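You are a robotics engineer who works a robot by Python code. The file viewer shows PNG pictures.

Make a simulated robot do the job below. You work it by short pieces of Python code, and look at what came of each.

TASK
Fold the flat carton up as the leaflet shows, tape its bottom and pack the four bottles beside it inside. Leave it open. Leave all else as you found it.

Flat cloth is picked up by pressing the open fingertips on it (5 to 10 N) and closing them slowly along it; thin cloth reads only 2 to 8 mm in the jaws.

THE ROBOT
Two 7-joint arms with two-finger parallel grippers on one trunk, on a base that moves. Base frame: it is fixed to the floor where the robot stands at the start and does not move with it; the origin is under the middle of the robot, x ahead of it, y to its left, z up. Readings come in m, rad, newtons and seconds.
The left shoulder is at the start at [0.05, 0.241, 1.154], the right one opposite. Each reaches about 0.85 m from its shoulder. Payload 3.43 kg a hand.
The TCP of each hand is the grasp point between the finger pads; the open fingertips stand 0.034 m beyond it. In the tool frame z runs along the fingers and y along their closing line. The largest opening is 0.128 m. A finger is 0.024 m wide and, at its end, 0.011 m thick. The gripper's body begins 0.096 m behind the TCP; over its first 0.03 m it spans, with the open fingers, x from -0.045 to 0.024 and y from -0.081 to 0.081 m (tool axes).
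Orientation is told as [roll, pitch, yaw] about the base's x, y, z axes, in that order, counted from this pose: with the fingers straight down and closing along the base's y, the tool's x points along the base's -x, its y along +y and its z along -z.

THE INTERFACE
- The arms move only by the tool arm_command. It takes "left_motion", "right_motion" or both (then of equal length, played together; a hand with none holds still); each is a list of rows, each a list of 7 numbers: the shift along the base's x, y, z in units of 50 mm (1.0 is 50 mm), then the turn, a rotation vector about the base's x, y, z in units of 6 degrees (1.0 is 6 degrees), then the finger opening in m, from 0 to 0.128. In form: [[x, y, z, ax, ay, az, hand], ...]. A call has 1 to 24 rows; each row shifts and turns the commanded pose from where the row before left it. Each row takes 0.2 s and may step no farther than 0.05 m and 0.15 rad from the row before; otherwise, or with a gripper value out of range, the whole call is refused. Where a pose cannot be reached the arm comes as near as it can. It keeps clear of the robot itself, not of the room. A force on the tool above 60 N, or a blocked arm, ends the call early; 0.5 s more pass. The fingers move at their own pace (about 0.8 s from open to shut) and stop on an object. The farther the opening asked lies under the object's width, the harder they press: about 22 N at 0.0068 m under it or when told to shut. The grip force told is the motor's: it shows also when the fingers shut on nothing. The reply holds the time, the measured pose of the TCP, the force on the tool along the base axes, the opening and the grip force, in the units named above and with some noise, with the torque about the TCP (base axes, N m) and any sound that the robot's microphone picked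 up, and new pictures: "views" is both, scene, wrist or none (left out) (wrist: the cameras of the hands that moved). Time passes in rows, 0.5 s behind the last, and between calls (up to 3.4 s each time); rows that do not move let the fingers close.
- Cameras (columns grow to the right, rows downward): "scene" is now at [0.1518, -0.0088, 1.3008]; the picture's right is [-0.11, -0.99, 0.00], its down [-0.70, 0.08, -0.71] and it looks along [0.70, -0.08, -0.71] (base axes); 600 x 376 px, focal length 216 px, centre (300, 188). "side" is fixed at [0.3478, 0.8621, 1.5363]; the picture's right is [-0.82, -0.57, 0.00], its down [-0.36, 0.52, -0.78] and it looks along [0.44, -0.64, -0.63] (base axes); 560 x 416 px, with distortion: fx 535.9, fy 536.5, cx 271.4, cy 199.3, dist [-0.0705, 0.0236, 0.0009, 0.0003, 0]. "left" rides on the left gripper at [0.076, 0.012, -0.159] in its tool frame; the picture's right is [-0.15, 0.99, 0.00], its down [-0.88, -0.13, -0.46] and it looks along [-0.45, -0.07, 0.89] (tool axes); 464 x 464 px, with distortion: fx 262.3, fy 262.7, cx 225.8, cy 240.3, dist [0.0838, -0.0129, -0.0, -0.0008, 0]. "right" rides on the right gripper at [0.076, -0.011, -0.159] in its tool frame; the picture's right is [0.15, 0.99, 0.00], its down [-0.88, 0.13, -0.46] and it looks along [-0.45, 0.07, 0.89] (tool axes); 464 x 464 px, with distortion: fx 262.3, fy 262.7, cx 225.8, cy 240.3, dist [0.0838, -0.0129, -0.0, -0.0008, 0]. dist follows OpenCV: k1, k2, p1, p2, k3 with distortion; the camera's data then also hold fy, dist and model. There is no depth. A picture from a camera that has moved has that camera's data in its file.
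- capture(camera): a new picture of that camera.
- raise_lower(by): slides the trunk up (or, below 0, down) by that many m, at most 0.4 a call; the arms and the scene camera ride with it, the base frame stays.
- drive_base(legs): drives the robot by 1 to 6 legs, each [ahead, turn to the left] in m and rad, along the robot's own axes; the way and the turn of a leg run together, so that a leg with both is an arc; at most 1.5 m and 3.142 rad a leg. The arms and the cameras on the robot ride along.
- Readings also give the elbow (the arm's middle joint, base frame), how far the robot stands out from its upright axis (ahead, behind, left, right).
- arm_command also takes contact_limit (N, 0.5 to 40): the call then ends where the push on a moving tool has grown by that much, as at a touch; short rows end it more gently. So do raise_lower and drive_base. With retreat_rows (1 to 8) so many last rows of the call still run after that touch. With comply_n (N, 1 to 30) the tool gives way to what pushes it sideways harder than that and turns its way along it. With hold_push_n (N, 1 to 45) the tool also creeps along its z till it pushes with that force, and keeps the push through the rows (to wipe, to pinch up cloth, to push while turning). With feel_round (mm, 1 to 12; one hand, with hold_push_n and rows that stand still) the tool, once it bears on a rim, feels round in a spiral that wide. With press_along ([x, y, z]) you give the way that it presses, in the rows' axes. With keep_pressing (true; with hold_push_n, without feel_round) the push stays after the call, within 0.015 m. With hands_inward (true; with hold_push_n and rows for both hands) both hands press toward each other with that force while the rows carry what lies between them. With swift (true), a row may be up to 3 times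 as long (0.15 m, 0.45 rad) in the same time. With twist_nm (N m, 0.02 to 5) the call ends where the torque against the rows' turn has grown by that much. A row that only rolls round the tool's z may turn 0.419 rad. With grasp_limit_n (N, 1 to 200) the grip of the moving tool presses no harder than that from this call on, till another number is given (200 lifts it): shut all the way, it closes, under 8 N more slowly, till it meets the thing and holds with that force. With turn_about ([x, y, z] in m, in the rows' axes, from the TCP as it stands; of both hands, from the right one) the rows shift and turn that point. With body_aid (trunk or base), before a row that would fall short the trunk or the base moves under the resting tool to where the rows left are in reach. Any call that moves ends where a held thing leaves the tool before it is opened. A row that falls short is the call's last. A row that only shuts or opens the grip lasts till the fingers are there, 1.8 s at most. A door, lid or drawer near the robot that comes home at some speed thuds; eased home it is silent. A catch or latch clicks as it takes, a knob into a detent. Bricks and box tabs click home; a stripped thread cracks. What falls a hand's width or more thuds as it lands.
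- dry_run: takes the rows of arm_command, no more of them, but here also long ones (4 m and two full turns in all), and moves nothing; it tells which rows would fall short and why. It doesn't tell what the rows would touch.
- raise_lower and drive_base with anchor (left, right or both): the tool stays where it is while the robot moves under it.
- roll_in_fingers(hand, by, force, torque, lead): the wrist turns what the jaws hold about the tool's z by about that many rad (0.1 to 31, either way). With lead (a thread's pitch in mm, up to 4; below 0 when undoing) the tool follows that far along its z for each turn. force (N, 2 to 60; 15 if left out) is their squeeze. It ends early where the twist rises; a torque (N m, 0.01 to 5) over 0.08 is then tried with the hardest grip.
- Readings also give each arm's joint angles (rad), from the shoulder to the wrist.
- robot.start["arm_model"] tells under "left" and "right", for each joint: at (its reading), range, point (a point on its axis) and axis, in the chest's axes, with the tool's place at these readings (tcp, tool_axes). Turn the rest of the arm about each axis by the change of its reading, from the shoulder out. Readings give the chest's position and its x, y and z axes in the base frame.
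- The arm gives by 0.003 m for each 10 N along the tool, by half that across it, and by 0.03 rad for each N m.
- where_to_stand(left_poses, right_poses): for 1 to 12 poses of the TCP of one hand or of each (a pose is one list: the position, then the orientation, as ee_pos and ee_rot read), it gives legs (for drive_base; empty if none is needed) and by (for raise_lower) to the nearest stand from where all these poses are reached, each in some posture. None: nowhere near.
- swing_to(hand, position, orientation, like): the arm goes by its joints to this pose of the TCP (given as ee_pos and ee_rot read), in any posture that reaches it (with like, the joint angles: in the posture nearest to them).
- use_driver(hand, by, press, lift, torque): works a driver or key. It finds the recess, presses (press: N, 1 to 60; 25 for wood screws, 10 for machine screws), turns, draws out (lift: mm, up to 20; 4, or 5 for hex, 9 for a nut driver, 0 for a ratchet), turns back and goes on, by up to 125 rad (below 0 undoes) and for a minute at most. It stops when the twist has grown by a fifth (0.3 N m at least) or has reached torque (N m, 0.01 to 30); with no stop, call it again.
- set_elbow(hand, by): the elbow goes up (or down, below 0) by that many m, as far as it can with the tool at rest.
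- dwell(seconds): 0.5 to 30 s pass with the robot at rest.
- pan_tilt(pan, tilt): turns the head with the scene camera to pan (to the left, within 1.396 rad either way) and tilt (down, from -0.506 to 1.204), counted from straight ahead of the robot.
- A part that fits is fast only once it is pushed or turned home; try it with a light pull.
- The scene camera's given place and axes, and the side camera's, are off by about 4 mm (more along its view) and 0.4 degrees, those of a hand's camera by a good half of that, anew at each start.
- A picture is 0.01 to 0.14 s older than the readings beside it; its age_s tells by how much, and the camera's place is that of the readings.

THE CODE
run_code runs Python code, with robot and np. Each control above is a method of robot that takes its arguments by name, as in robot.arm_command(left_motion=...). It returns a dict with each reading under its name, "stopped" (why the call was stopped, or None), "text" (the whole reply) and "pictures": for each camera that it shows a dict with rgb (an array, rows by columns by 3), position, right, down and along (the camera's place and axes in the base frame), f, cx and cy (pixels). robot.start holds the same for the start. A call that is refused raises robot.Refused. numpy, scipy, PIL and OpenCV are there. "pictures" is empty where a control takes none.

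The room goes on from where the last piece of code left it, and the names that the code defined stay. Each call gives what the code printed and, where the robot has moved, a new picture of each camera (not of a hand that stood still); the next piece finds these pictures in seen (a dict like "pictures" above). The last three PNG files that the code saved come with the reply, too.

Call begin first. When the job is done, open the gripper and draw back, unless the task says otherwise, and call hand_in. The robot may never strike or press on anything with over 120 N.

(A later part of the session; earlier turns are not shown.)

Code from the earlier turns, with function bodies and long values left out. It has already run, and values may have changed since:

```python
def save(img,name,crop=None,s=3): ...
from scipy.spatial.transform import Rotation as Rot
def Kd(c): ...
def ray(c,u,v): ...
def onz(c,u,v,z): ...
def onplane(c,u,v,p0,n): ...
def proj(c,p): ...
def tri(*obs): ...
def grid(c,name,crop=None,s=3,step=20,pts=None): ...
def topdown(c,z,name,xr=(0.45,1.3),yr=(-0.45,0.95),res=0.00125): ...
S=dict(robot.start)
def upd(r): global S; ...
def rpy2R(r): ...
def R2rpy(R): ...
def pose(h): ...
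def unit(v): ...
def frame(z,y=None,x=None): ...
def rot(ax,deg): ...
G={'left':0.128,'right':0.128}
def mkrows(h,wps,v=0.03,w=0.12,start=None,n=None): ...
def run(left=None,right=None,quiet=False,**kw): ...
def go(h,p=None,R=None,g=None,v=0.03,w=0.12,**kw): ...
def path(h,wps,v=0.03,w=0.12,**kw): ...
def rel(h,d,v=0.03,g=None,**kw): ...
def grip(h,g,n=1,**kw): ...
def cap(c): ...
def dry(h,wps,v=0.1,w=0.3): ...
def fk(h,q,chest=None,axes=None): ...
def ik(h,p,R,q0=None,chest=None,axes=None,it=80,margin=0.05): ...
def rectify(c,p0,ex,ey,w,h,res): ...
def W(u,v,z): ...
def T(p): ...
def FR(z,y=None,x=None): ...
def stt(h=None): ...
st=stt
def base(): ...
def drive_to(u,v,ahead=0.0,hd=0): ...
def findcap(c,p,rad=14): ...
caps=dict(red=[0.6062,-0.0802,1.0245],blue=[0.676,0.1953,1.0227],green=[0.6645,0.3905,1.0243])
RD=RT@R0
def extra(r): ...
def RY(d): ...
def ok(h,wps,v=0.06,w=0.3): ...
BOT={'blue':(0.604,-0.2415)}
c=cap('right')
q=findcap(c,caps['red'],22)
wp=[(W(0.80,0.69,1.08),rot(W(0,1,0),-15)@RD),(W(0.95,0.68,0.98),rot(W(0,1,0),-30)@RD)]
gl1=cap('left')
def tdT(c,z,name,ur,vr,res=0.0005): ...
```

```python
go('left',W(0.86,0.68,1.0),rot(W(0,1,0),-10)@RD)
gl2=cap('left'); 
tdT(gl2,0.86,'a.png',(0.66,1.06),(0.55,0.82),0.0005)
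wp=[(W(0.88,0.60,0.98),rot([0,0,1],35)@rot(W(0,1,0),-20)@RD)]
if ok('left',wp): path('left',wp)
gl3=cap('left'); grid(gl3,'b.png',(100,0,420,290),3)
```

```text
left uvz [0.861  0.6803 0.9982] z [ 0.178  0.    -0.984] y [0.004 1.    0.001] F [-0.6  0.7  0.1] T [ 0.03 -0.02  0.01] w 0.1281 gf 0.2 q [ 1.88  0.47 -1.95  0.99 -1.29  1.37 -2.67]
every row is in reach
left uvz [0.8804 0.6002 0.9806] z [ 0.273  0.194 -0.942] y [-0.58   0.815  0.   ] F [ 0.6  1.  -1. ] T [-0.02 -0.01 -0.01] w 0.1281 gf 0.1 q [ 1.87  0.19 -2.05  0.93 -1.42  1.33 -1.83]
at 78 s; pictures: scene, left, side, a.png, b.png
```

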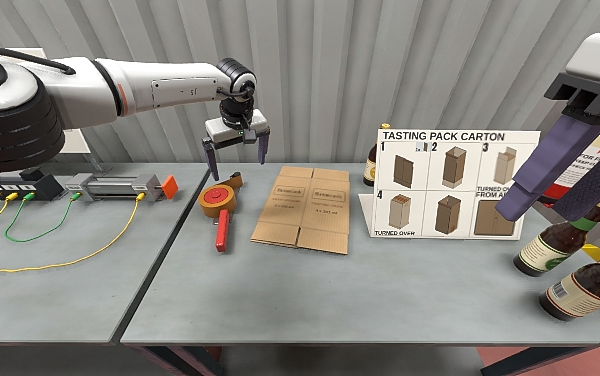

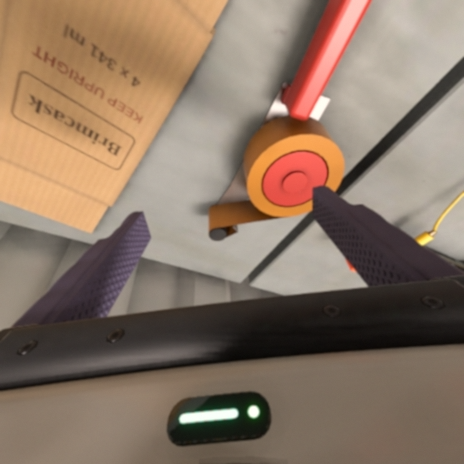

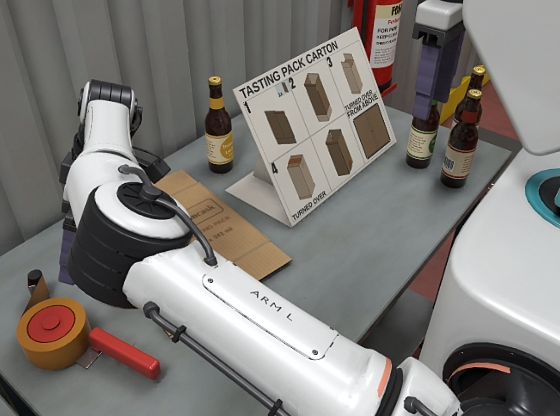

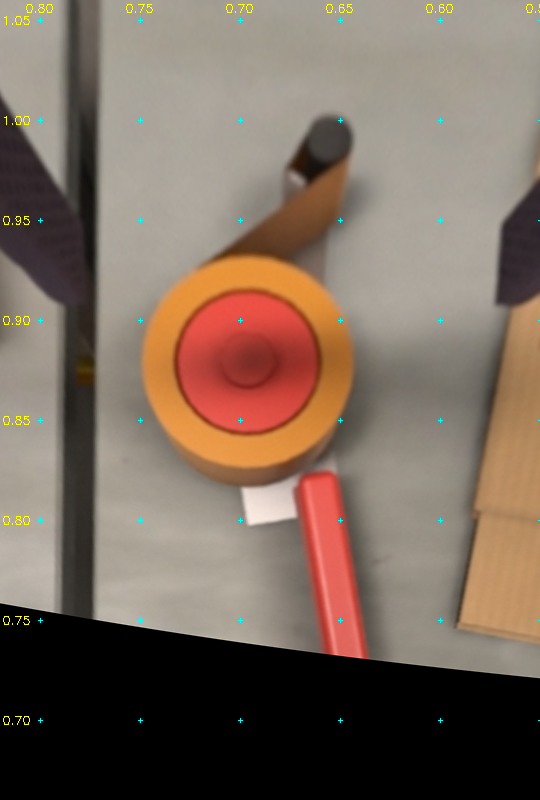

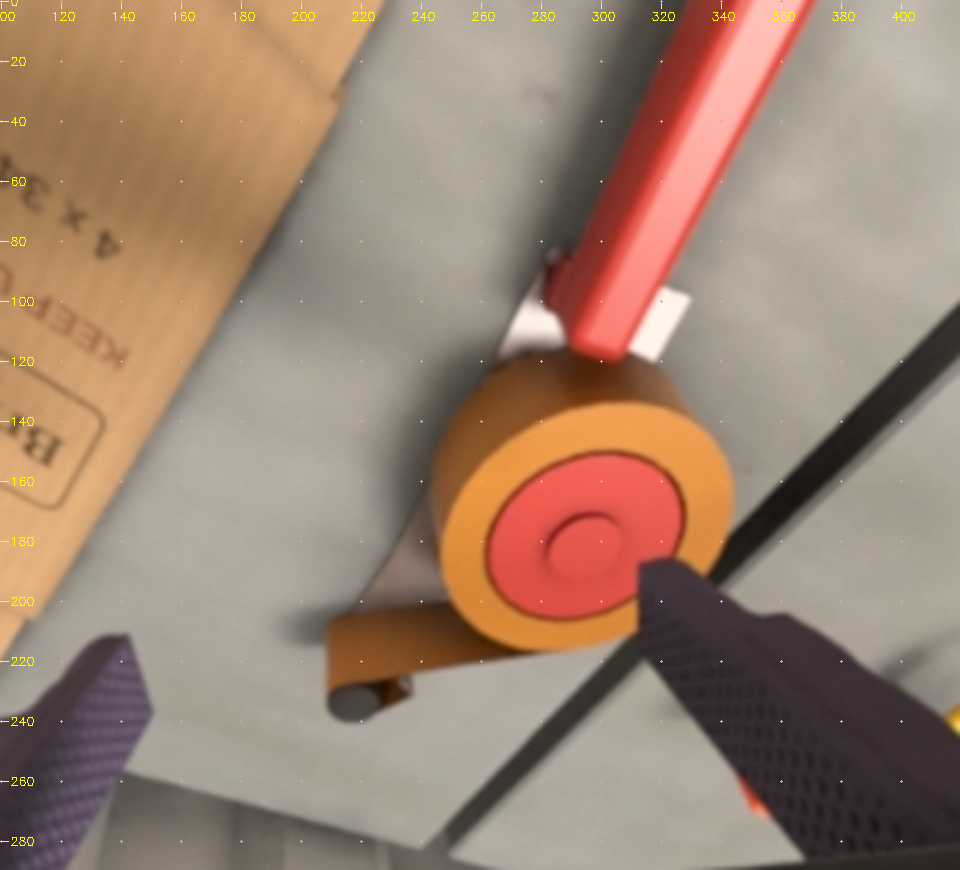

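```python
path('left',[(W(0.75,0.72,1.1),RD),(W(0.58,0.78,1.15),RY(20))],v=0.04)
def RP(p,yaw=0): return rot([0,0,1],yaw)@rot(W(0,1,0),-p)@RD
wp=[(W(0.62,0.40,1.1),RP(5,0),0.128),(W(0.80,0.44,1.02),RP(20,0))]
if ok('right',wp): path('right',wp,v=0.04)
cr1=cap('right'); tdT(cr1,0.807,'a.png',(0.66,1.16),(0.18,0.66),0.0005)
```

```text
left uvz [0.5792 0.7807 1.151 ] z [ 0.008 -0.007 -1.   ] y [-0.338  0.941 -0.009] F [-0.1 -1.  -0.5] T [0.04 0.   0.  ] w 0.1281 gf 0.1 q [ 2.49  1.16 -1.91  1.84 -1.08  1.95 -2.08]
every row is in reach
right uvz [0.7998 0.4424 1.0151] z [ 0.336 -0.01  -0.942] y [ 0.005  1.    -0.008] F [-0.8 -0.3 -0.4] T [ 0.02 -0.03 -0.02] w 0.1281 gf 0.0 q [ 2.08  0.   -2.09  1.22 -1.22  1.16 -2.05]
at 83 s; pictures: scene, right, left, side, a.png
```

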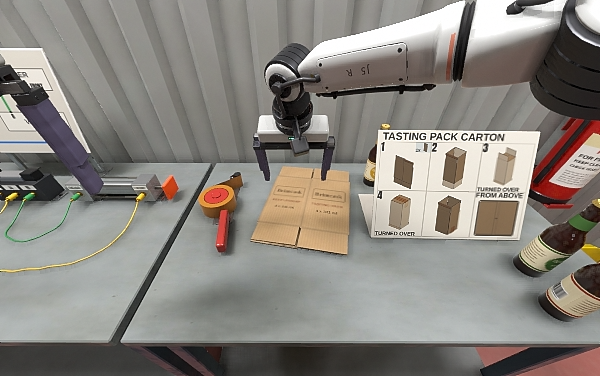

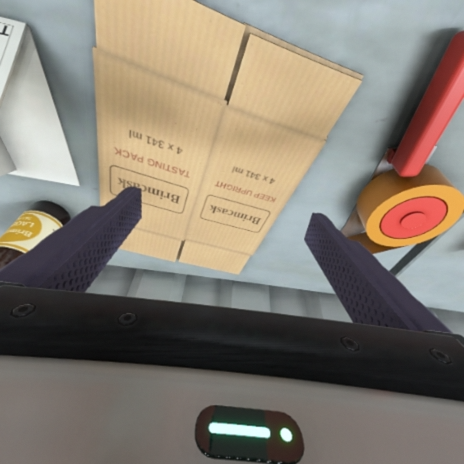

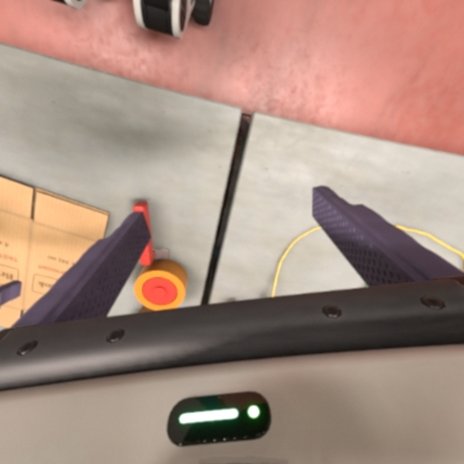

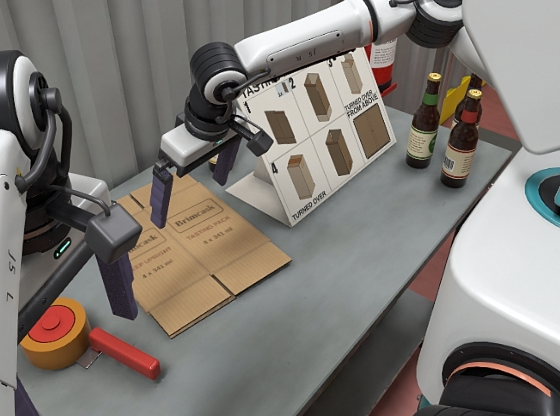

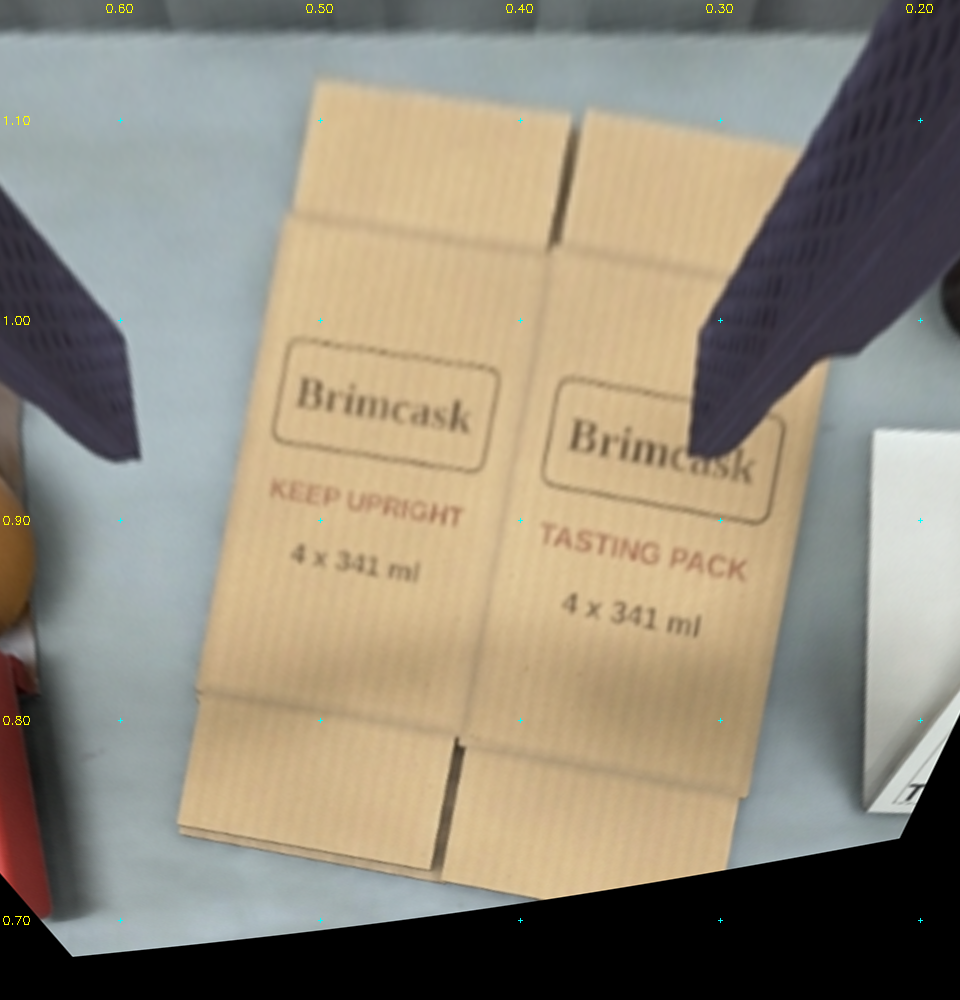

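```python
wp=[(W(0.78,0.42,0.98),RP(45,20)),(W(0.74,0.44,0.875),RP(62,20))]
if ok('right',wp): path('right',wp,v=0.03)
cr2=cap('right'); save(cr2['rgb'][::-1,::-1],'a.png',(40,250,440,464),4)
```

```text
right hand would fall short: row 4 (row 4: joint 3, 5 at its end (1 is at the shoulder); short by 0.019 m and 0.052 rad; another posture of the arm reaches the last pose; with body_aid the robot looks for a place from which the rows are in reach)
at 83 s; pictures: scene, side, a.png
```

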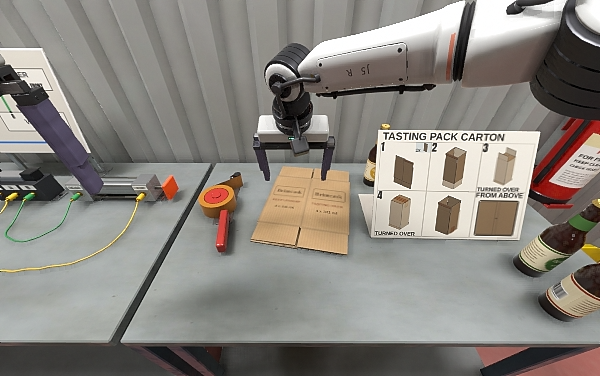

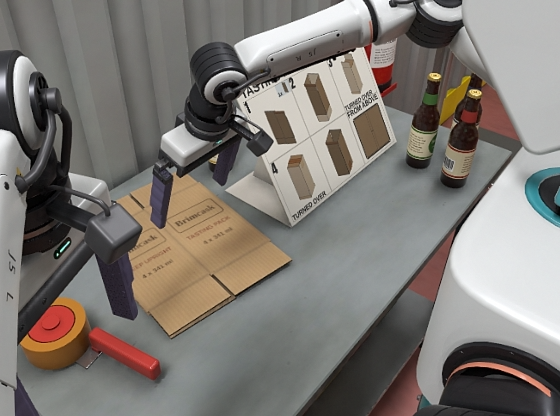

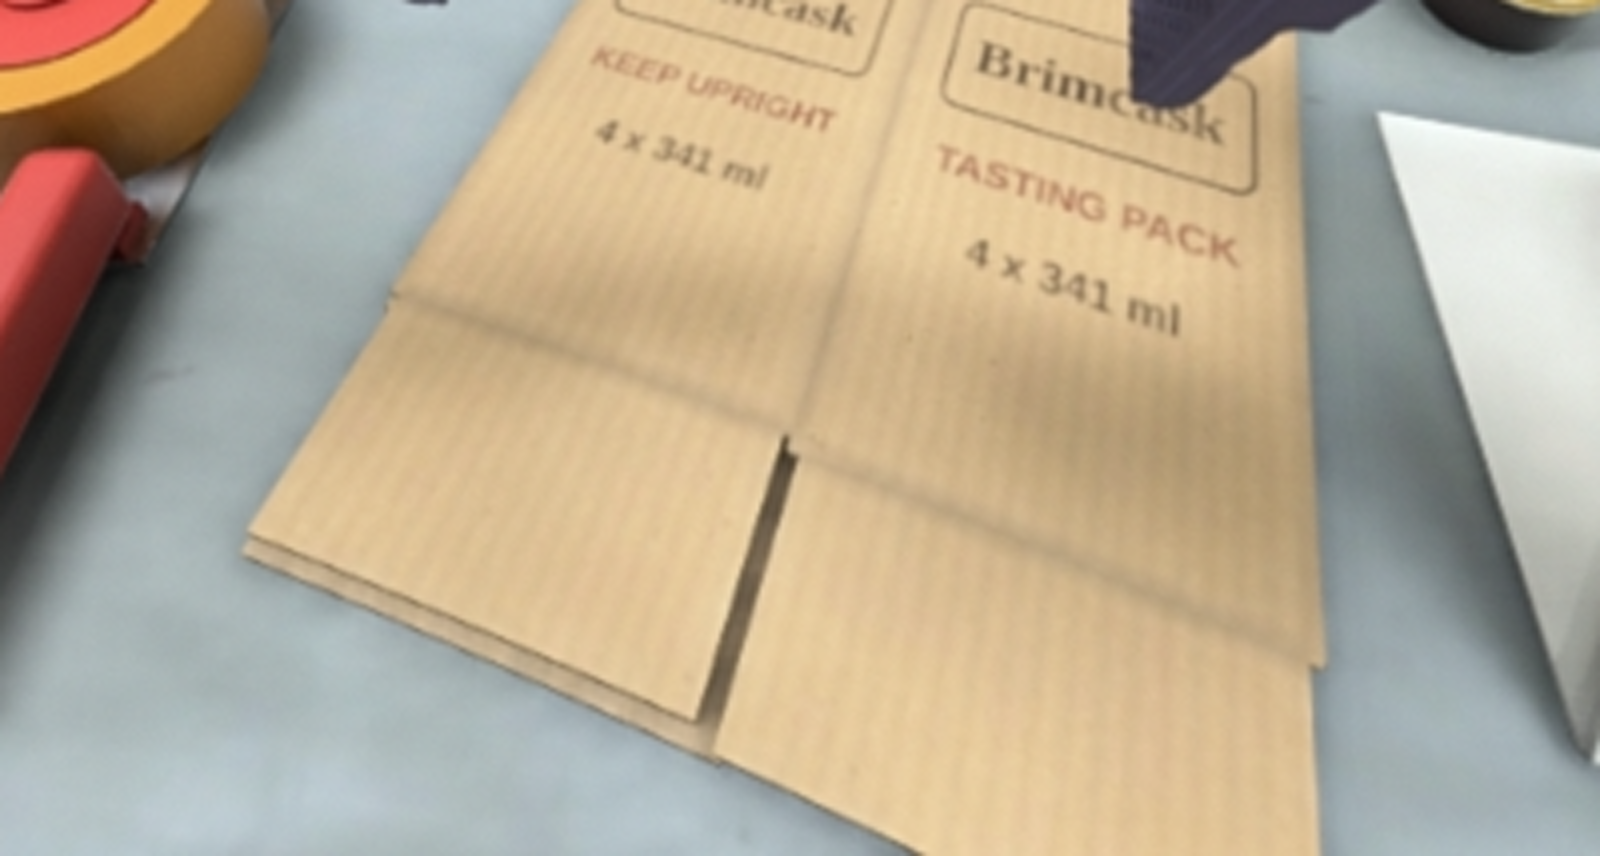

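```python
def touch(h,d,lim=2.5,v=0.002,quiet=True):
    r=rel(h,d,v=v,contact_limit=lim,quiet=True); p,R=pose(h); tip=T(p+0.034*R[:,2]); print('tip',tip,'F',np.round(T(S[h+'_wrist_force']),1),'hit' if r['stopped'] else 'free'); return tip
_extra=extra
def extra(r):
    keys=('time','left_','right_','trunk travel','robot x','stands out','chest','head pan','left joints allow','right joints allow')
    ls=[l for l in r['text'].split('\n') if l.strip() and not l.startswith(keys) and l!=r['stopped']]
    if ls: print('  >>',' | '.join(ls))
def run(left=None,right=None,quiet=False,**kw):
    N=max(len(left or []),len(right or []))
    if left and right:
        left=left+[[0]*6+[left[-1][6]]]*(N-len(left)); right=right+[[0]*6+[right[-1][6]]]*(N-len(right))
    for i in range(0,N,24):
        a={}
        if left: a['left_motion']=left[i:i+24]; G['left']=a['left_motion'][-1][6]
        if right: a['right_motion']=right[i:i+24]; G['right']=a['right_motion'][-1][6]
        r=upd(robot.arm_command(**a,**kw))
        extra(r)
        if r['stopped']: print('STOP',i,r['stopped'][:100]); break
    if not quiet:
        if left: st('left')
        if right: st('right')
    return r
wp=[(W(0.68,0.40,0.92),RP(0,0),0.0),(W(0.68,0.40,0.855),RP(0,0))]
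if ok('right',wp):
    path('right',wp)
    touch('right',[0,0,-0.03])
    path('right',[(W(0.68,0.40,0.875),RD),(W(0.81,0.425,0.875),RD),(W(0.81,0.425,0.86),RD)])
    touch('right',[0,0,-0.03],lim=1.5,v=0.001)
    touch('right',[0,0,-0.01],lim=6,v=0.001)
```

```text
every row is in reach
right uvz [0.6766 0.3996 0.856 ] z [ 0.004  0.005 -1.   ] y [-0.003  1.     0.005] F [-0.   0.5  0.1] T [ 0.03 -0.01 -0.01] w 0.0 gf 16.4 q [ 1.89  0.15 -2.2   1.56 -1.2   1.02 -1.93]
STOP 0 stopped in row 13 (right hand): the force on the tool changed by as much as was asked; the commanded
tip [0.6797 0.3979 0.8001] F [-0.1 -0.1  1.1] hit
right uvz [0.8082 0.4256 0.858 ] z [-0.004 -0.002 -1.   ] y [-0.     1.    -0.002] F [-0.6  0.3 -0.7] T [-0.03  0.04  0.05] w 0.0 gf 16.3 q [ 1.62 -0.14 -2.08  0.62 -1.11  1.32 -2.45]
STOP 0 stopped in row 17 (right hand): the force on the tool changed by as much as was asked; the commanded
tip [0.8095 0.4253 0.8113] F [-0.6  0.3  1.3] hit
STOP 0 stopped in row 6 (right hand): the force on the tool changed by as much as was asked; the commanded 
tip [0.8092 0.4251 0.8113] F [-0.8  0.6 -0.3] hit
at 96 s; pictures: scene, right, side
```

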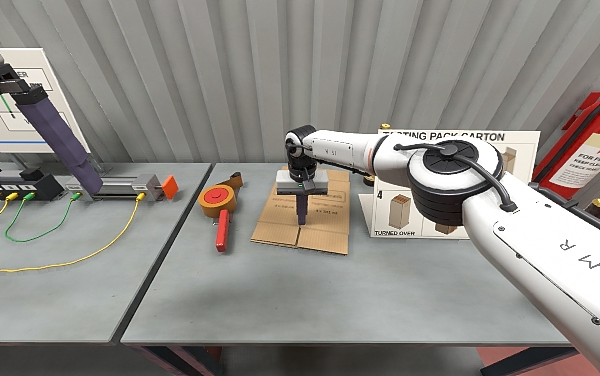

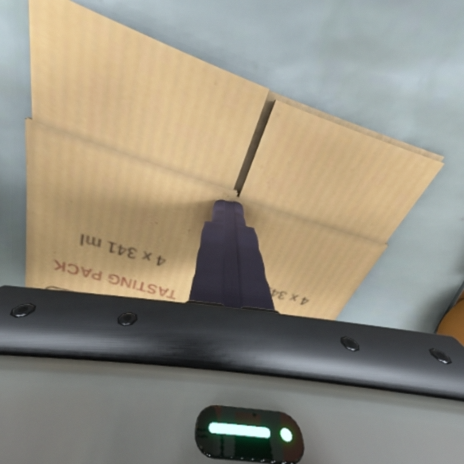

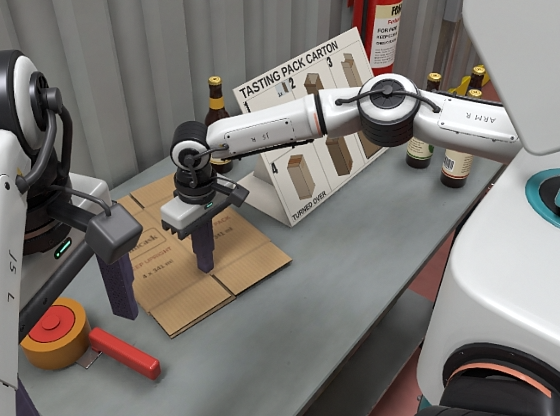

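```python
rel('right',[0,0,0.012],quiet=True); grip('right',0.07,2,quiet=True)
touch('right',[0,0,-0.025],lim=3)
p,R=pose('right')
rows=[[0,0,0,0,0,0,0.07]]*3+mkrows('right',[(p+W(-0.18,0.04,0),rot([0,0,1],10.4)@R)],v=0.01)
r=run(right=rows,hold_push_n=7)
rel('right',[0,0,0.10])
```

```text
STOP 0 stopped in row 8 (right hand): the force on the tool changed by as much as was asked; the commanded 
tip [0.8082 0.4251 0.8114] F [-0.3 -0.4  0.8] hit
right uvz [0.6313 0.465  0.8458] z [ 0.005 -0.003 -1.   ] y [-0.176  0.984 -0.004] F [ 3.  -1.1  8.4] T [-0.12 -0.03 -0.02] w 0.0701 gf 0.6 q [ 1.81  0.01 -2.09  1.57 -1.3   1.08 -1.89]
right uvz [0.6296 0.4649 0.9413] z [-0.001 -0.002 -1.   ] y [-0.179  0.984 -0.002] F [ 1.1 -0.3  0. ] T [ 0.03 -0.03  0.02] w 0.0701 gf 0.1 q [ 1.96  0.07 -1.94  1.6  -1.17  1.25 -1.93]
at 106 s; pictures: scene, right, side
```

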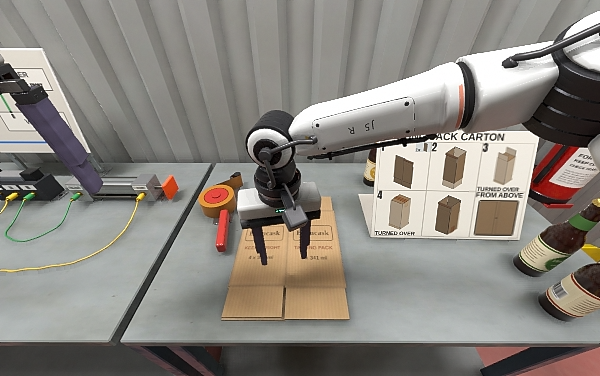

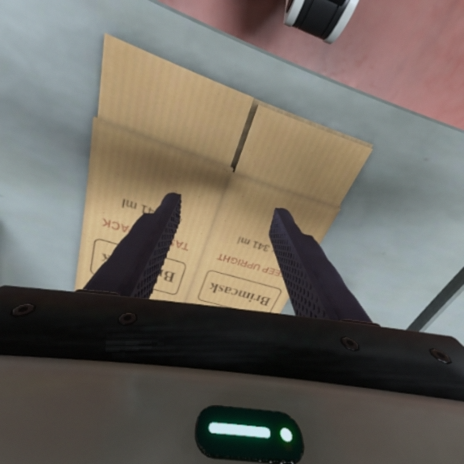

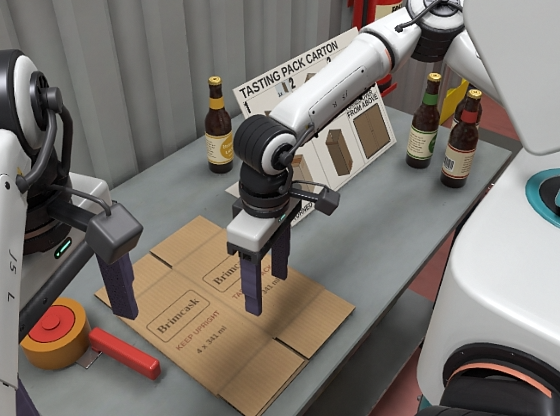

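```python
path('right',[(W(0.73,0.465,0.90),RY(0)),(W(0.73,0.465,0.858),RY(0))],quiet=True)
touch('right',[0,0,-0.025],lim=3)
p,R=pose('right')
rows=[[0,0,0,0,0,0,0.07]]*3+mkrows('right',[(p+W(-0.075,-0.01,0),R)],v=0.01)
r=run(right=rows,hold_push_n=7,quiet=True)
rel('right',[0,0,0.06],quiet=True)
go('right',W(0.66,0.44,1.02),RY(0),0.128)
c=cap('right'); tdT(c,0.808,'a.png',(0.44,0.92),(0.25,0.68),0.0005)
```

```text
STOP 0 stopped in row 10 (right hand): the force on the tool changed by as much as was asked; the commanded
tip [0.7291 0.4659 0.8113] F [-0.6 -0.8  0.6] hit
right uvz [0.6628 0.4396 1.0198] z [ 0.005  0.005 -1.   ] y [-0.004  1.     0.005] F [0.5 0.2 0.9] T [-0.02 -0.    0.  ] w 0.1281 gf 0.1 q [ 2.04  0.15 -1.85  1.49 -1.09  1.42 -1.91]
at 115 s; pictures: scene, right, side, a.png
```

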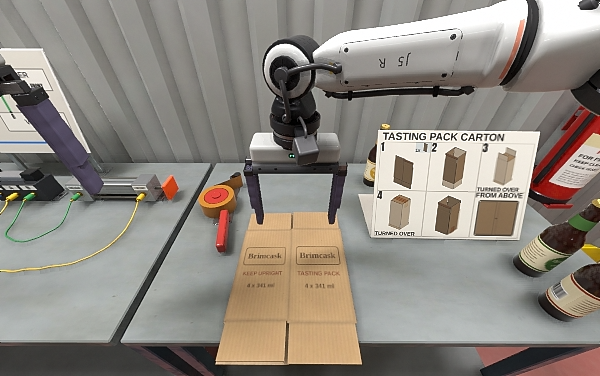

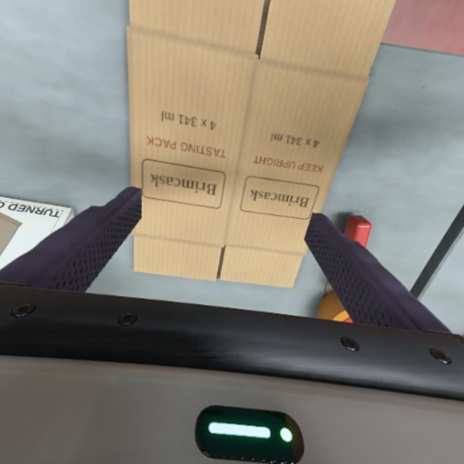

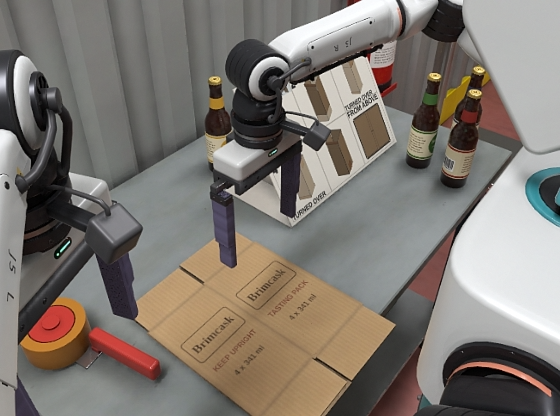

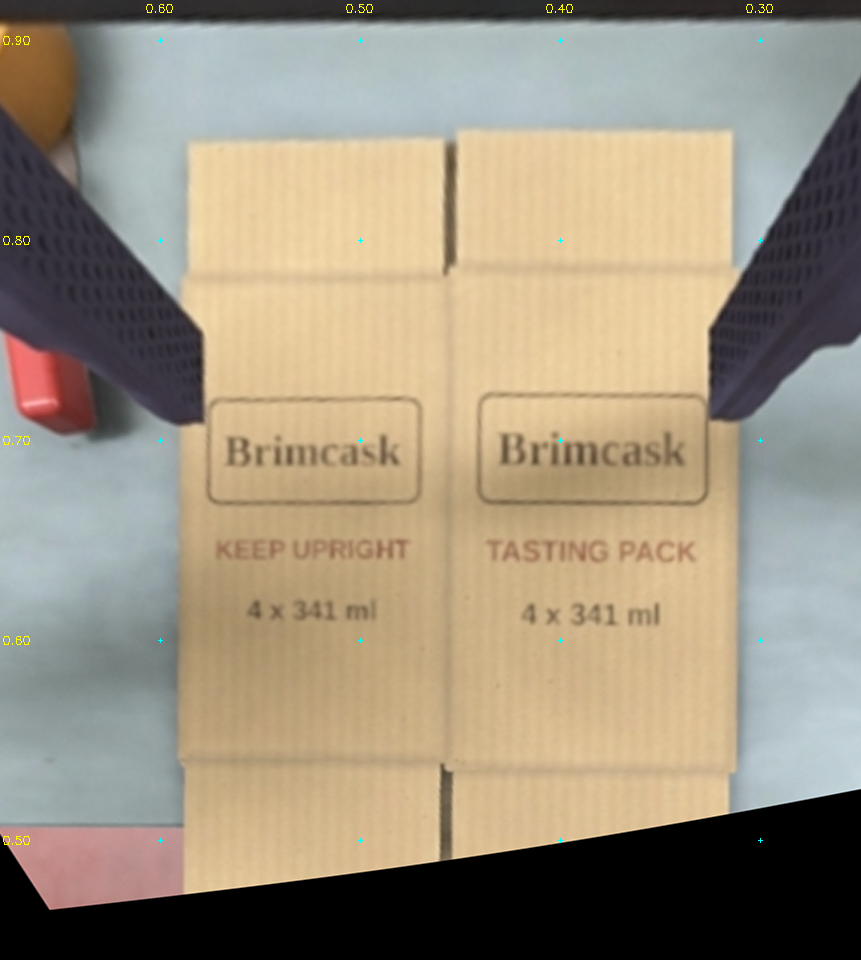

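```python
def tipto(h,tip,R): return W(*tip)-0.034*R[:,2]
def both(wl,wr,v=0.03,w=0.12,**kw):
    # equal number of waypoints, synchronised
    n=[]; (pl,Rl),(pr,Rr)=pose('left'),pose('right')
    for a,b in zip(wl,wr):
        k=1; new=[]
        for (p,R),wp in (((pl,Rl),a),((pr,Rr),b)):
            p1=p if wp[0] is None else np.array(wp[0]); R1=R if len(wp)<2 or wp[1] is None else wp[1]
            k=max(k,int(np.ceil(np.linalg.norm(p1-p)/v-1e-6)),int(np.ceil(Rot.from_matrix(R1@R.T).magnitude()/w-1e-6))); new.append((p1,R1))
        (pl,Rl),(pr,Rr)=new; n.append(k)
    L=mkrows('left',wl,n=n); Rr_=mkrows('right',wr,n=n)
    if kw.pop('dry',False):
        print(robot.dry_run(left_motion=L[:24],right_motion=Rr_[:24])['text'],len(L)); return
    return run(left=L,right=Rr_,**kw)
wl=[(W(0.64,0.66,1.0),RD,0.0),(W(0.66,0.612,0.89),RD),(W(0.66,0.612,0.842),RD)]
wr=[(W(0.66,0.29,1.0),RD,0.0),(W(0.66,0.289,0.89),RD),(W(0.66,0.289,0.842),RD)]
both(wl,wr,dry=True)
both(wl,wr)
touch('left',[0,0,-0.015],lim=2,v=0.001); touch('right',[0,0,-0.015],lim=2,v=0.001)
```

```text
every row is in reach 14
left uvz [0.6568 0.6142 0.8428] z [ 0.002  0.001 -1.   ] y [-0.003  1.     0.001] F [1.  0.3 1.2] T [-0.02  0.02 -0.01] w 0.0 gf 17.1 q [ 1.79  0.67 -2.1   1.84 -1.5   1.15 -2.02]
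right uvz [0.6595 0.2878 0.841 ] z [-0.008 -0.005 -1.   ] y [ 0.001  1.    -0.005] F [0.5 0.1 0.7] T [ 0.   -0.01 -0.01] w 0.0 gf 16.4 q [ 1.82  0.53 -2.14  1.8  -1.44  1.1  -1.96]
STOP 0 stopped in row 10 (left hand): the force on the tool changed by as much as was asked; the commanded 
tip [0.6579 0.6115 0.7997] F [0.8 0.6 0.6] hit
STOP 0 stopped in row 11 (right hand): the force on the tool changed by as much as was asked; the commanded
tip [0.6592 0.2884 0.7998] F [ 0.1 -0.1 -0.8] hit
at 124 s; pictures: scene, right, left, side
```

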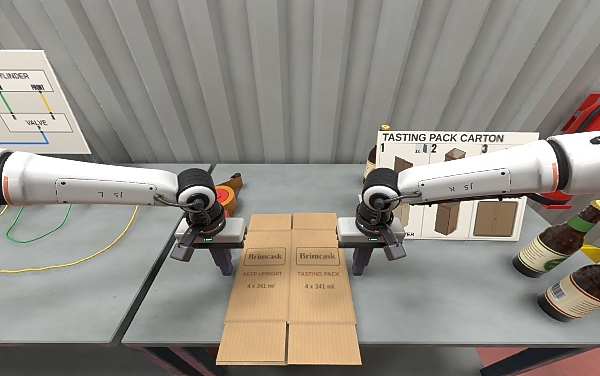

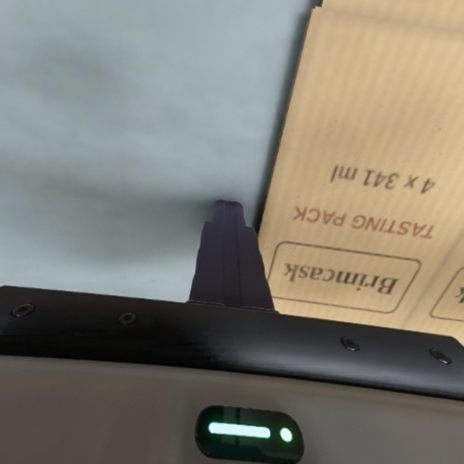

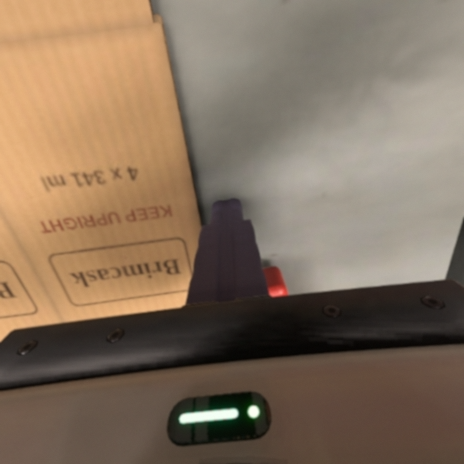

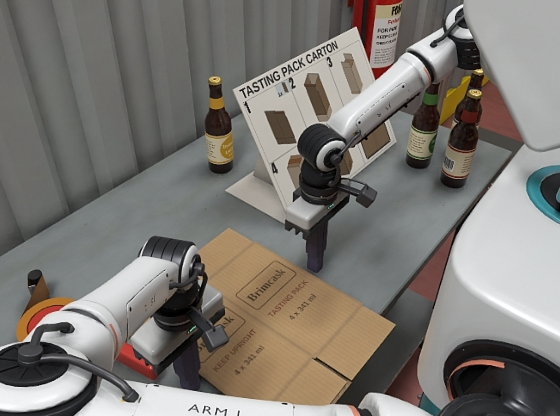

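```python
def row(d=(0,0,0),rv=(0,0,0),g=0.0):
    return [float(x) for x in list(W(*d)/0.05)+list(W(*rv)/6)+[g]]
def sq(dl,dr,n,**kw):
    return run(left=[row(np.array(dl)/n,g=G['left'])]*n,right=[row(np.array(dr)/n,g=G['right'])]*n,**kw)
sq((0,0,0.0007),(0,0,0.0007),1,quiet=True)
sq((0,-0.018,0),(0,0.018,0),18,contact_limit=10)
```

```text
left uvz [0.659  0.599  0.8343] z [ 0.002  0.007 -1.   ] y [-0.005  1.     0.007] F [-0.8  5.7  0.7] T [0.23 0.04 0.  ] w 0.0 gf 17.5 q [ 1.76  0.61 -2.1   1.81 -1.52  1.14 -1.99]
right uvz [0.6598 0.3047 0.8355] z [-0.007 -0.015 -1.   ] y [ 0.005  1.    -0.015] F [-0.5 -7.3  1. ] T [-0.18  0.05  0.01] w 0.0 gf 15.9 q [ 1.79  0.48 -2.14  1.77 -1.45  1.1  -1.93]
at 128 s; pictures: scene, right, left, side
```

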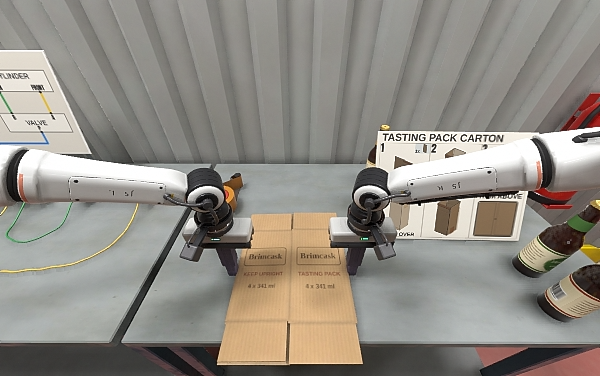

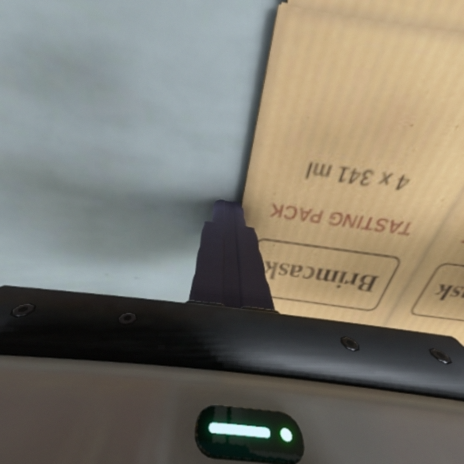

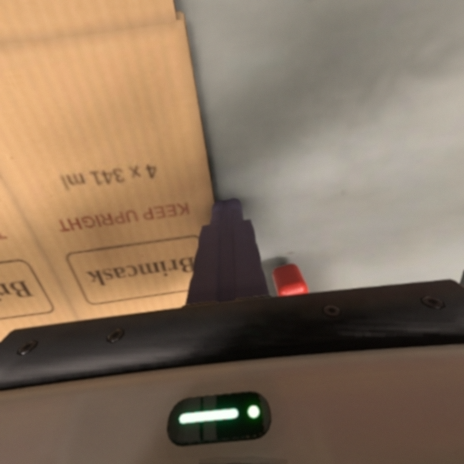

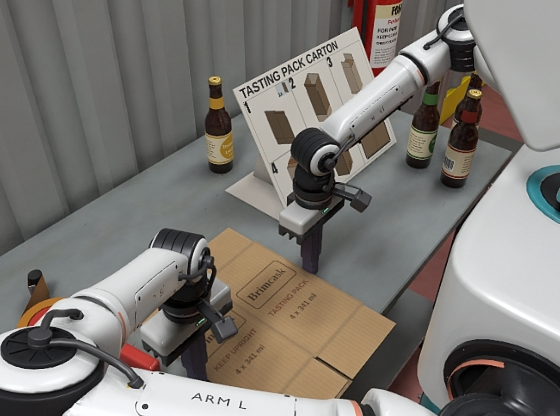

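```python
sq((0,-0.002,0.002),(0,0.002,0.002),4,contact_limit=20)
sq((0,-0.003,0.013),(0,0.003,0.013),10,contact_limit=20)
```

```text
left uvz [0.6587 0.598  0.8369] z [ 0.001  0.016 -1.   ] y [-0.006  1.     0.016] F [ 0.6  9.8 -1.4] T [ 0.29 -0.02 -0.02] w 0.0 gf 17.2 q [ 1.76  0.6  -2.1   1.81 -1.52  1.15 -1.98]
right uvz [0.6594 0.3032 0.8369] z [-0.005 -0.021 -1.   ] y [ 0.004  1.    -0.021] F [ 0.2 -9.4 -0.5] T [-0.24  0.03 -0.02] w 0.0 gf 16.0 q [ 1.79  0.47 -2.13  1.76 -1.45  1.11 -1.93]
left uvz [0.6596 0.5968 0.8486] z [-0.003  0.026 -1.   ] y [-0.006  1.     0.026] F [ 0.6 14.4 -0.4] T [ 0.49  0.03 -0.12] w 0.0 gf 16.9 q [ 1.78  0.6  -2.08  1.81 -1.5   1.18 -1.98]
right uvz [0.6574 0.3029 0.8478] z [-0.009 -0.028 -1.   ] y [ 0.006  1.    -0.028] F [  0.4 -13.7  -0.4] T [-0.37  0.02 -0.05] w 0.0 gf 16.1 q [ 1.81  0.47 -2.12  1.78 -1.43  1.14 -1.92]
at 131 s; pictures: scene, right, left, side
```

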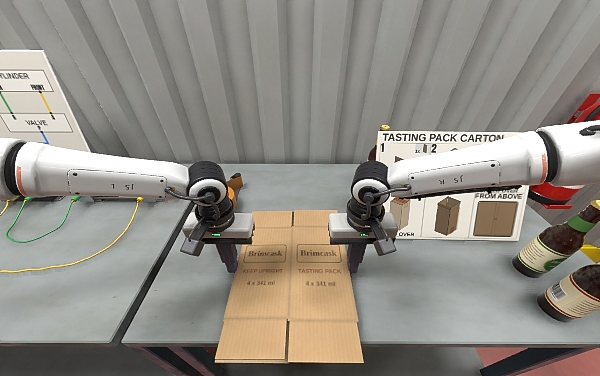

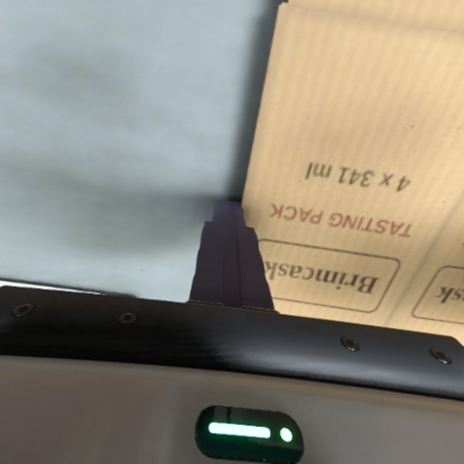

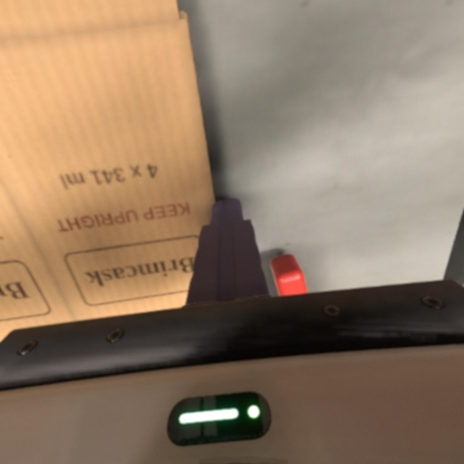

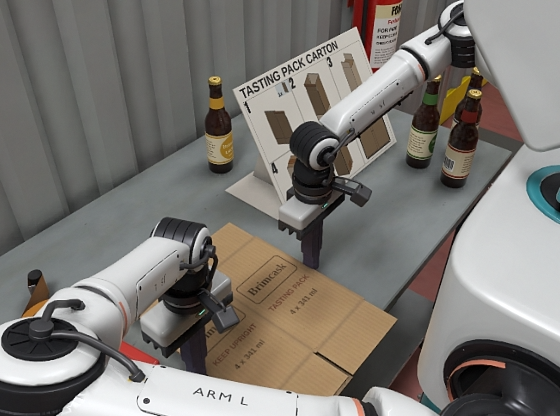

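```python
for i in range(4):
    sq((0,-0.002,0.002),(0,0.002,0.002),3,quiet=True)
    fl,fr=T(S['left_wrist_force']),T(S['right_wrist_force']); gap=T(pose('left')[0])[1]-T(pose('right')[0])[1]
    print(np.round(fl,1),np.round(fr,1),round(gap,4))
    if gap<0.286: break
st()
```

```text
[-0.  18.  -1.3] [  0.2 -16.7   0.5] 0.2936
[-1.1 22.6 -1. ] [  1.  -21.9   0.6] 0.2924
[-0.3 26.3 -1.4] [  0.2 -25.9   0.5] 0.2912
[-1.1 28.8 -0.6] [  0.8 -29.8   0.1] 0.2928
left uvz [0.6579 0.5969 0.8553] z [-0.005  0.056 -0.998] y [-0.009  0.998  0.056] F [-1.1 28.8 -0.6] T [ 0.96 -0.   -0.12] w 0.0 gf 17.0 q [ 1.79  0.58 -2.08  1.81 -1.49  1.21 -1.96]
right uvz [0.659  0.3041 0.8558] z [-0.012 -0.053 -0.999] y [ 0.009  0.999 -0.053] F [  0.8 -29.8   0.1] T [-0.77  0.05  0.04] w 0.0 gf 15.6 q [ 1.82  0.45 -2.11  1.76 -1.42  1.17 -1.92]
at 135 s; pictures: scene, right, left, side
```

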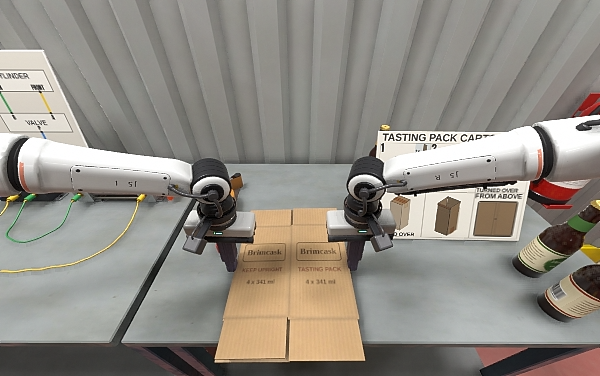

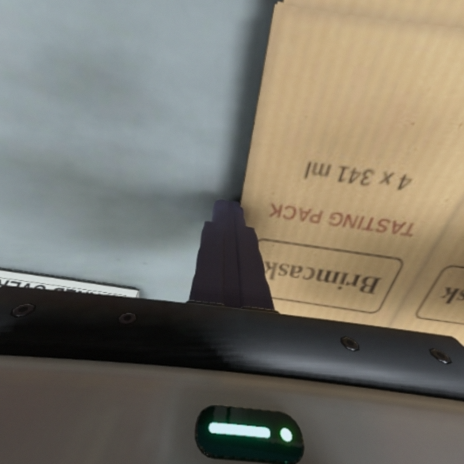

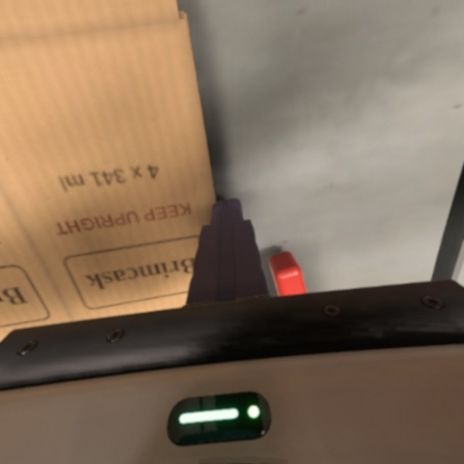

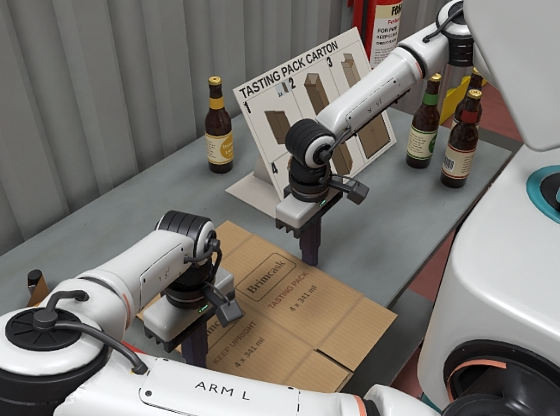

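```python
sq((0,0.011,-0.004),(0,-0.011,-0.004),5)
zl=T(pose('left')[0])[2]
sq((0,0,0.836-zl),(0,0,0.836-zl),6)
sq((0,0.014,0),(0,-0.014,0),4,quiet=True)
sq((0,0,0.12),(0,0,0.12),4)
```

```text
left uvz [0.6596 0.5979 0.8544] z [-0.001  0.023 -1.   ] y [-0.003  1.     0.023] F [ 0.6  9.2 -1. ] T [ 0.3   0.04 -0.06] w 0.0 gf 17.2 q [ 1.79  0.61 -2.07  1.82 -1.49  1.19 -1.99]
right uvz [0.659  0.3028 0.8543] z [-0.008 -0.025 -1.   ] y [ 0.003  1.    -0.025] F [-0.3 -9.3 -0.7] T [-0.24 -0.07 -0.03] w 0.0 gf 15.5 q [ 1.82  0.48 -2.11  1.78 -1.43  1.14 -1.93]
left uvz [0.6581 0.5985 0.8349] z [ 0.001  0.017 -1.   ] y [-0.006  1.     0.017] F [-0.8  8.4  0.1] T [ 0.29  0.02 -0.05] w 0.0 gf 17.2 q [ 1.75  0.6  -2.09  1.81 -1.52  1.15 -1.98]
right uvz [0.659  0.3028 0.8352] z [-0.007 -0.022 -1.   ] y [ 0.003  1.    -0.022] F [-0.5 -8.8  0.3] T [-0.25 -0.05  0.  ] w 0.0 gf 16.3 q [ 1.78  0.48 -2.12  1.76 -1.46  1.11 -1.92]
left uvz [0.6608 0.606  0.9567] z [ 0.001  0.    -1.   ] y [-0.002  1.     0.   ] F [-0.7  0.9 -0.1] T [ 0.01 -0.03  0.  ] w 0.0 gf 17.5 q [ 1.98  0.68 -1.98  1.85 -1.3   1.35 -2.07]
right uvz [0.6609 0.2942 0.9552] z [-0.005 -0.003 -1.   ] y [ 0.003  1.    -0.003] F [-1.1  0.4  0.1] T [ 0.   -0.01 -0.02] w 0.0 gf 16.5 q [ 1.99  0.56 -2.    1.81 -1.26  1.32 -2.01]
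at 140 s; pictures: scene, right, left, side
```

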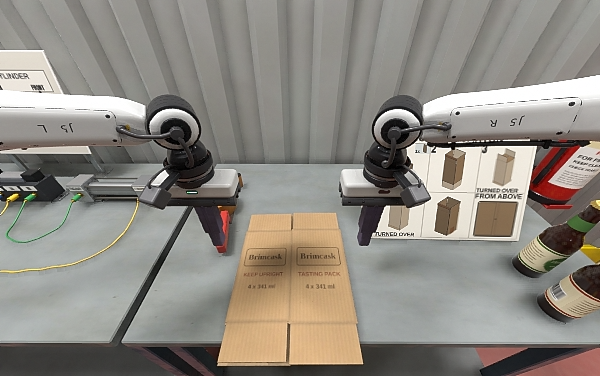

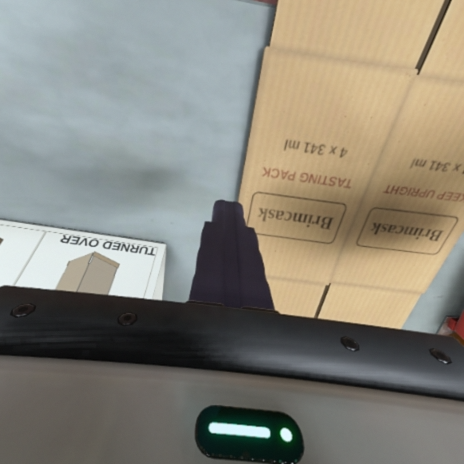

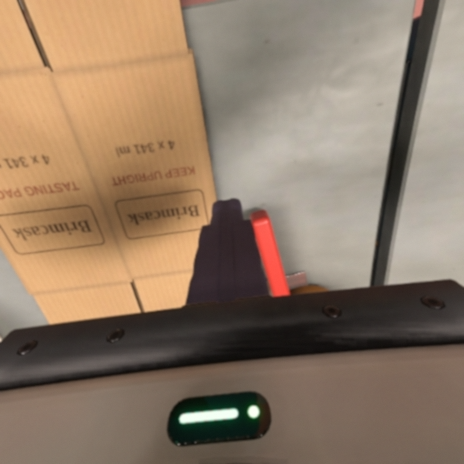

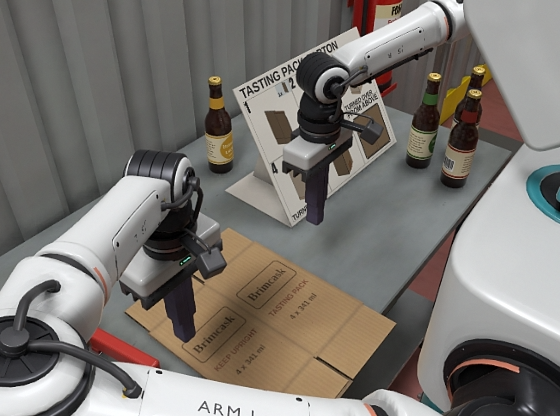

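```python
r=upd(robot.drive_base(legs=[[-0.25,0]])); extra(r); print(r['stopped'],base()); st()
def sim(h,wps,q0=None,start=None,chest=None,axes=None,verbose=True):
    q=np.array(S[h+'_joint angles'] if q0 is None else q0,float)
    p,R=start if start is not None else fk(h,q,chest,axes)[:2]; worst=0
    for wp in wps:
        p1=p if wp[0] is None else np.array(wp[0]); R1=R if len(wp)<2 or wp[1] is None else wp[1]
        rv=Rot.from_matrix(R1@R.T).as_rotvec(); k=max(1,int(np.linalg.norm(p1-p)/0.03),int(np.linalg.norm(rv)/0.1)); em=0
        for j in range(1,k+1):
            q,e=ik(h,p+(p1-p)*j/k,Rot.from_rotvec(rv*j/k).as_matrix()@R,q,chest,axes,it=25); em=max(em,e)
        p,R=p1,R1; worst=max(worst,em)
        if verbose:
            pts=fk(h,q,chest,axes)[2]; print(np.round(q,2),'err %.3f'%em,'elbow',np.round(T(pts[3]),2),'wrist',np.round(T(pts[5]),2))
    return q,worst
wp=[(W(0.42,0.36,0.92),RP(35,-10)),(W(0.44,0.42,0.845),RP(70,-10))]
sim('right',wp); ok('right',wp)
wp2=[(W(0.42,0.36,0.92),RP(35,25)),(W(0.44,0.42,0.845),RP(70,25))]
sim('right',wp2); ok('right',wp2)
```

```text
None (array([-0.0367,  0.428 ]), np.float64(0.30281653651882606))
left uvz [0.4068 0.6056 0.9573] z [ 0.003  0.002 -1.   ] y [-0.005  1.     0.002] F [0.4 0.1 0.6] T [ 0.    0.   -0.02] w 0.0 gf 17.6 q [ 1.98  0.69 -1.98  1.85 -1.31  1.35 -2.07]
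right uvz [0.4066 0.2923 0.9554] z [-0.005 -0.003 -1.   ] y [ 0.003  1.    -0.003] F [ 0.7  0.4 -0.1] T [0.02 0.01 0.02] w 0.0 gf 16.6 q [ 1.99  0.56 -2.    1.81 -1.26  1.32 -2.01]
[ 2.01  0.23 -2.16  2.1  -2.01  1.23 -0.99] err 0.000 elbow [0.3  0.13 1.28] wrist [0.29 0.38 1.11]
[ 1.64 -0.31 -2.47  1.79 -2.5   1.7  -0.46] err 0.000 elbow [0.31 0.3  1.17] wrist [0.22 0.46 0.93]
every row is in reach
[ 1.92  0.59 -2.12  2.22 -2.22  0.95 -1.67] err 0.000 elbow [0.27 0.03 1.24] wrist [0.3  0.3  1.11]
[ 1.83 -0.17 -2.52  2.05 -2.81  1.39 -0.61] err 0.062 elbow [0.31 0.25 1.22] wrist [0.23 0.39 0.97]
right hand would fall short: row 5, 6 (row 5: joint 5 at its end (1 is at the shoulder); short by 0.02 m and 0.122 rad; another posture of the arm reaches the last pose; with body_aid the robot looks for a place from which the rows are in reach)
at 142 s; pictures: scene, right, left, side
```

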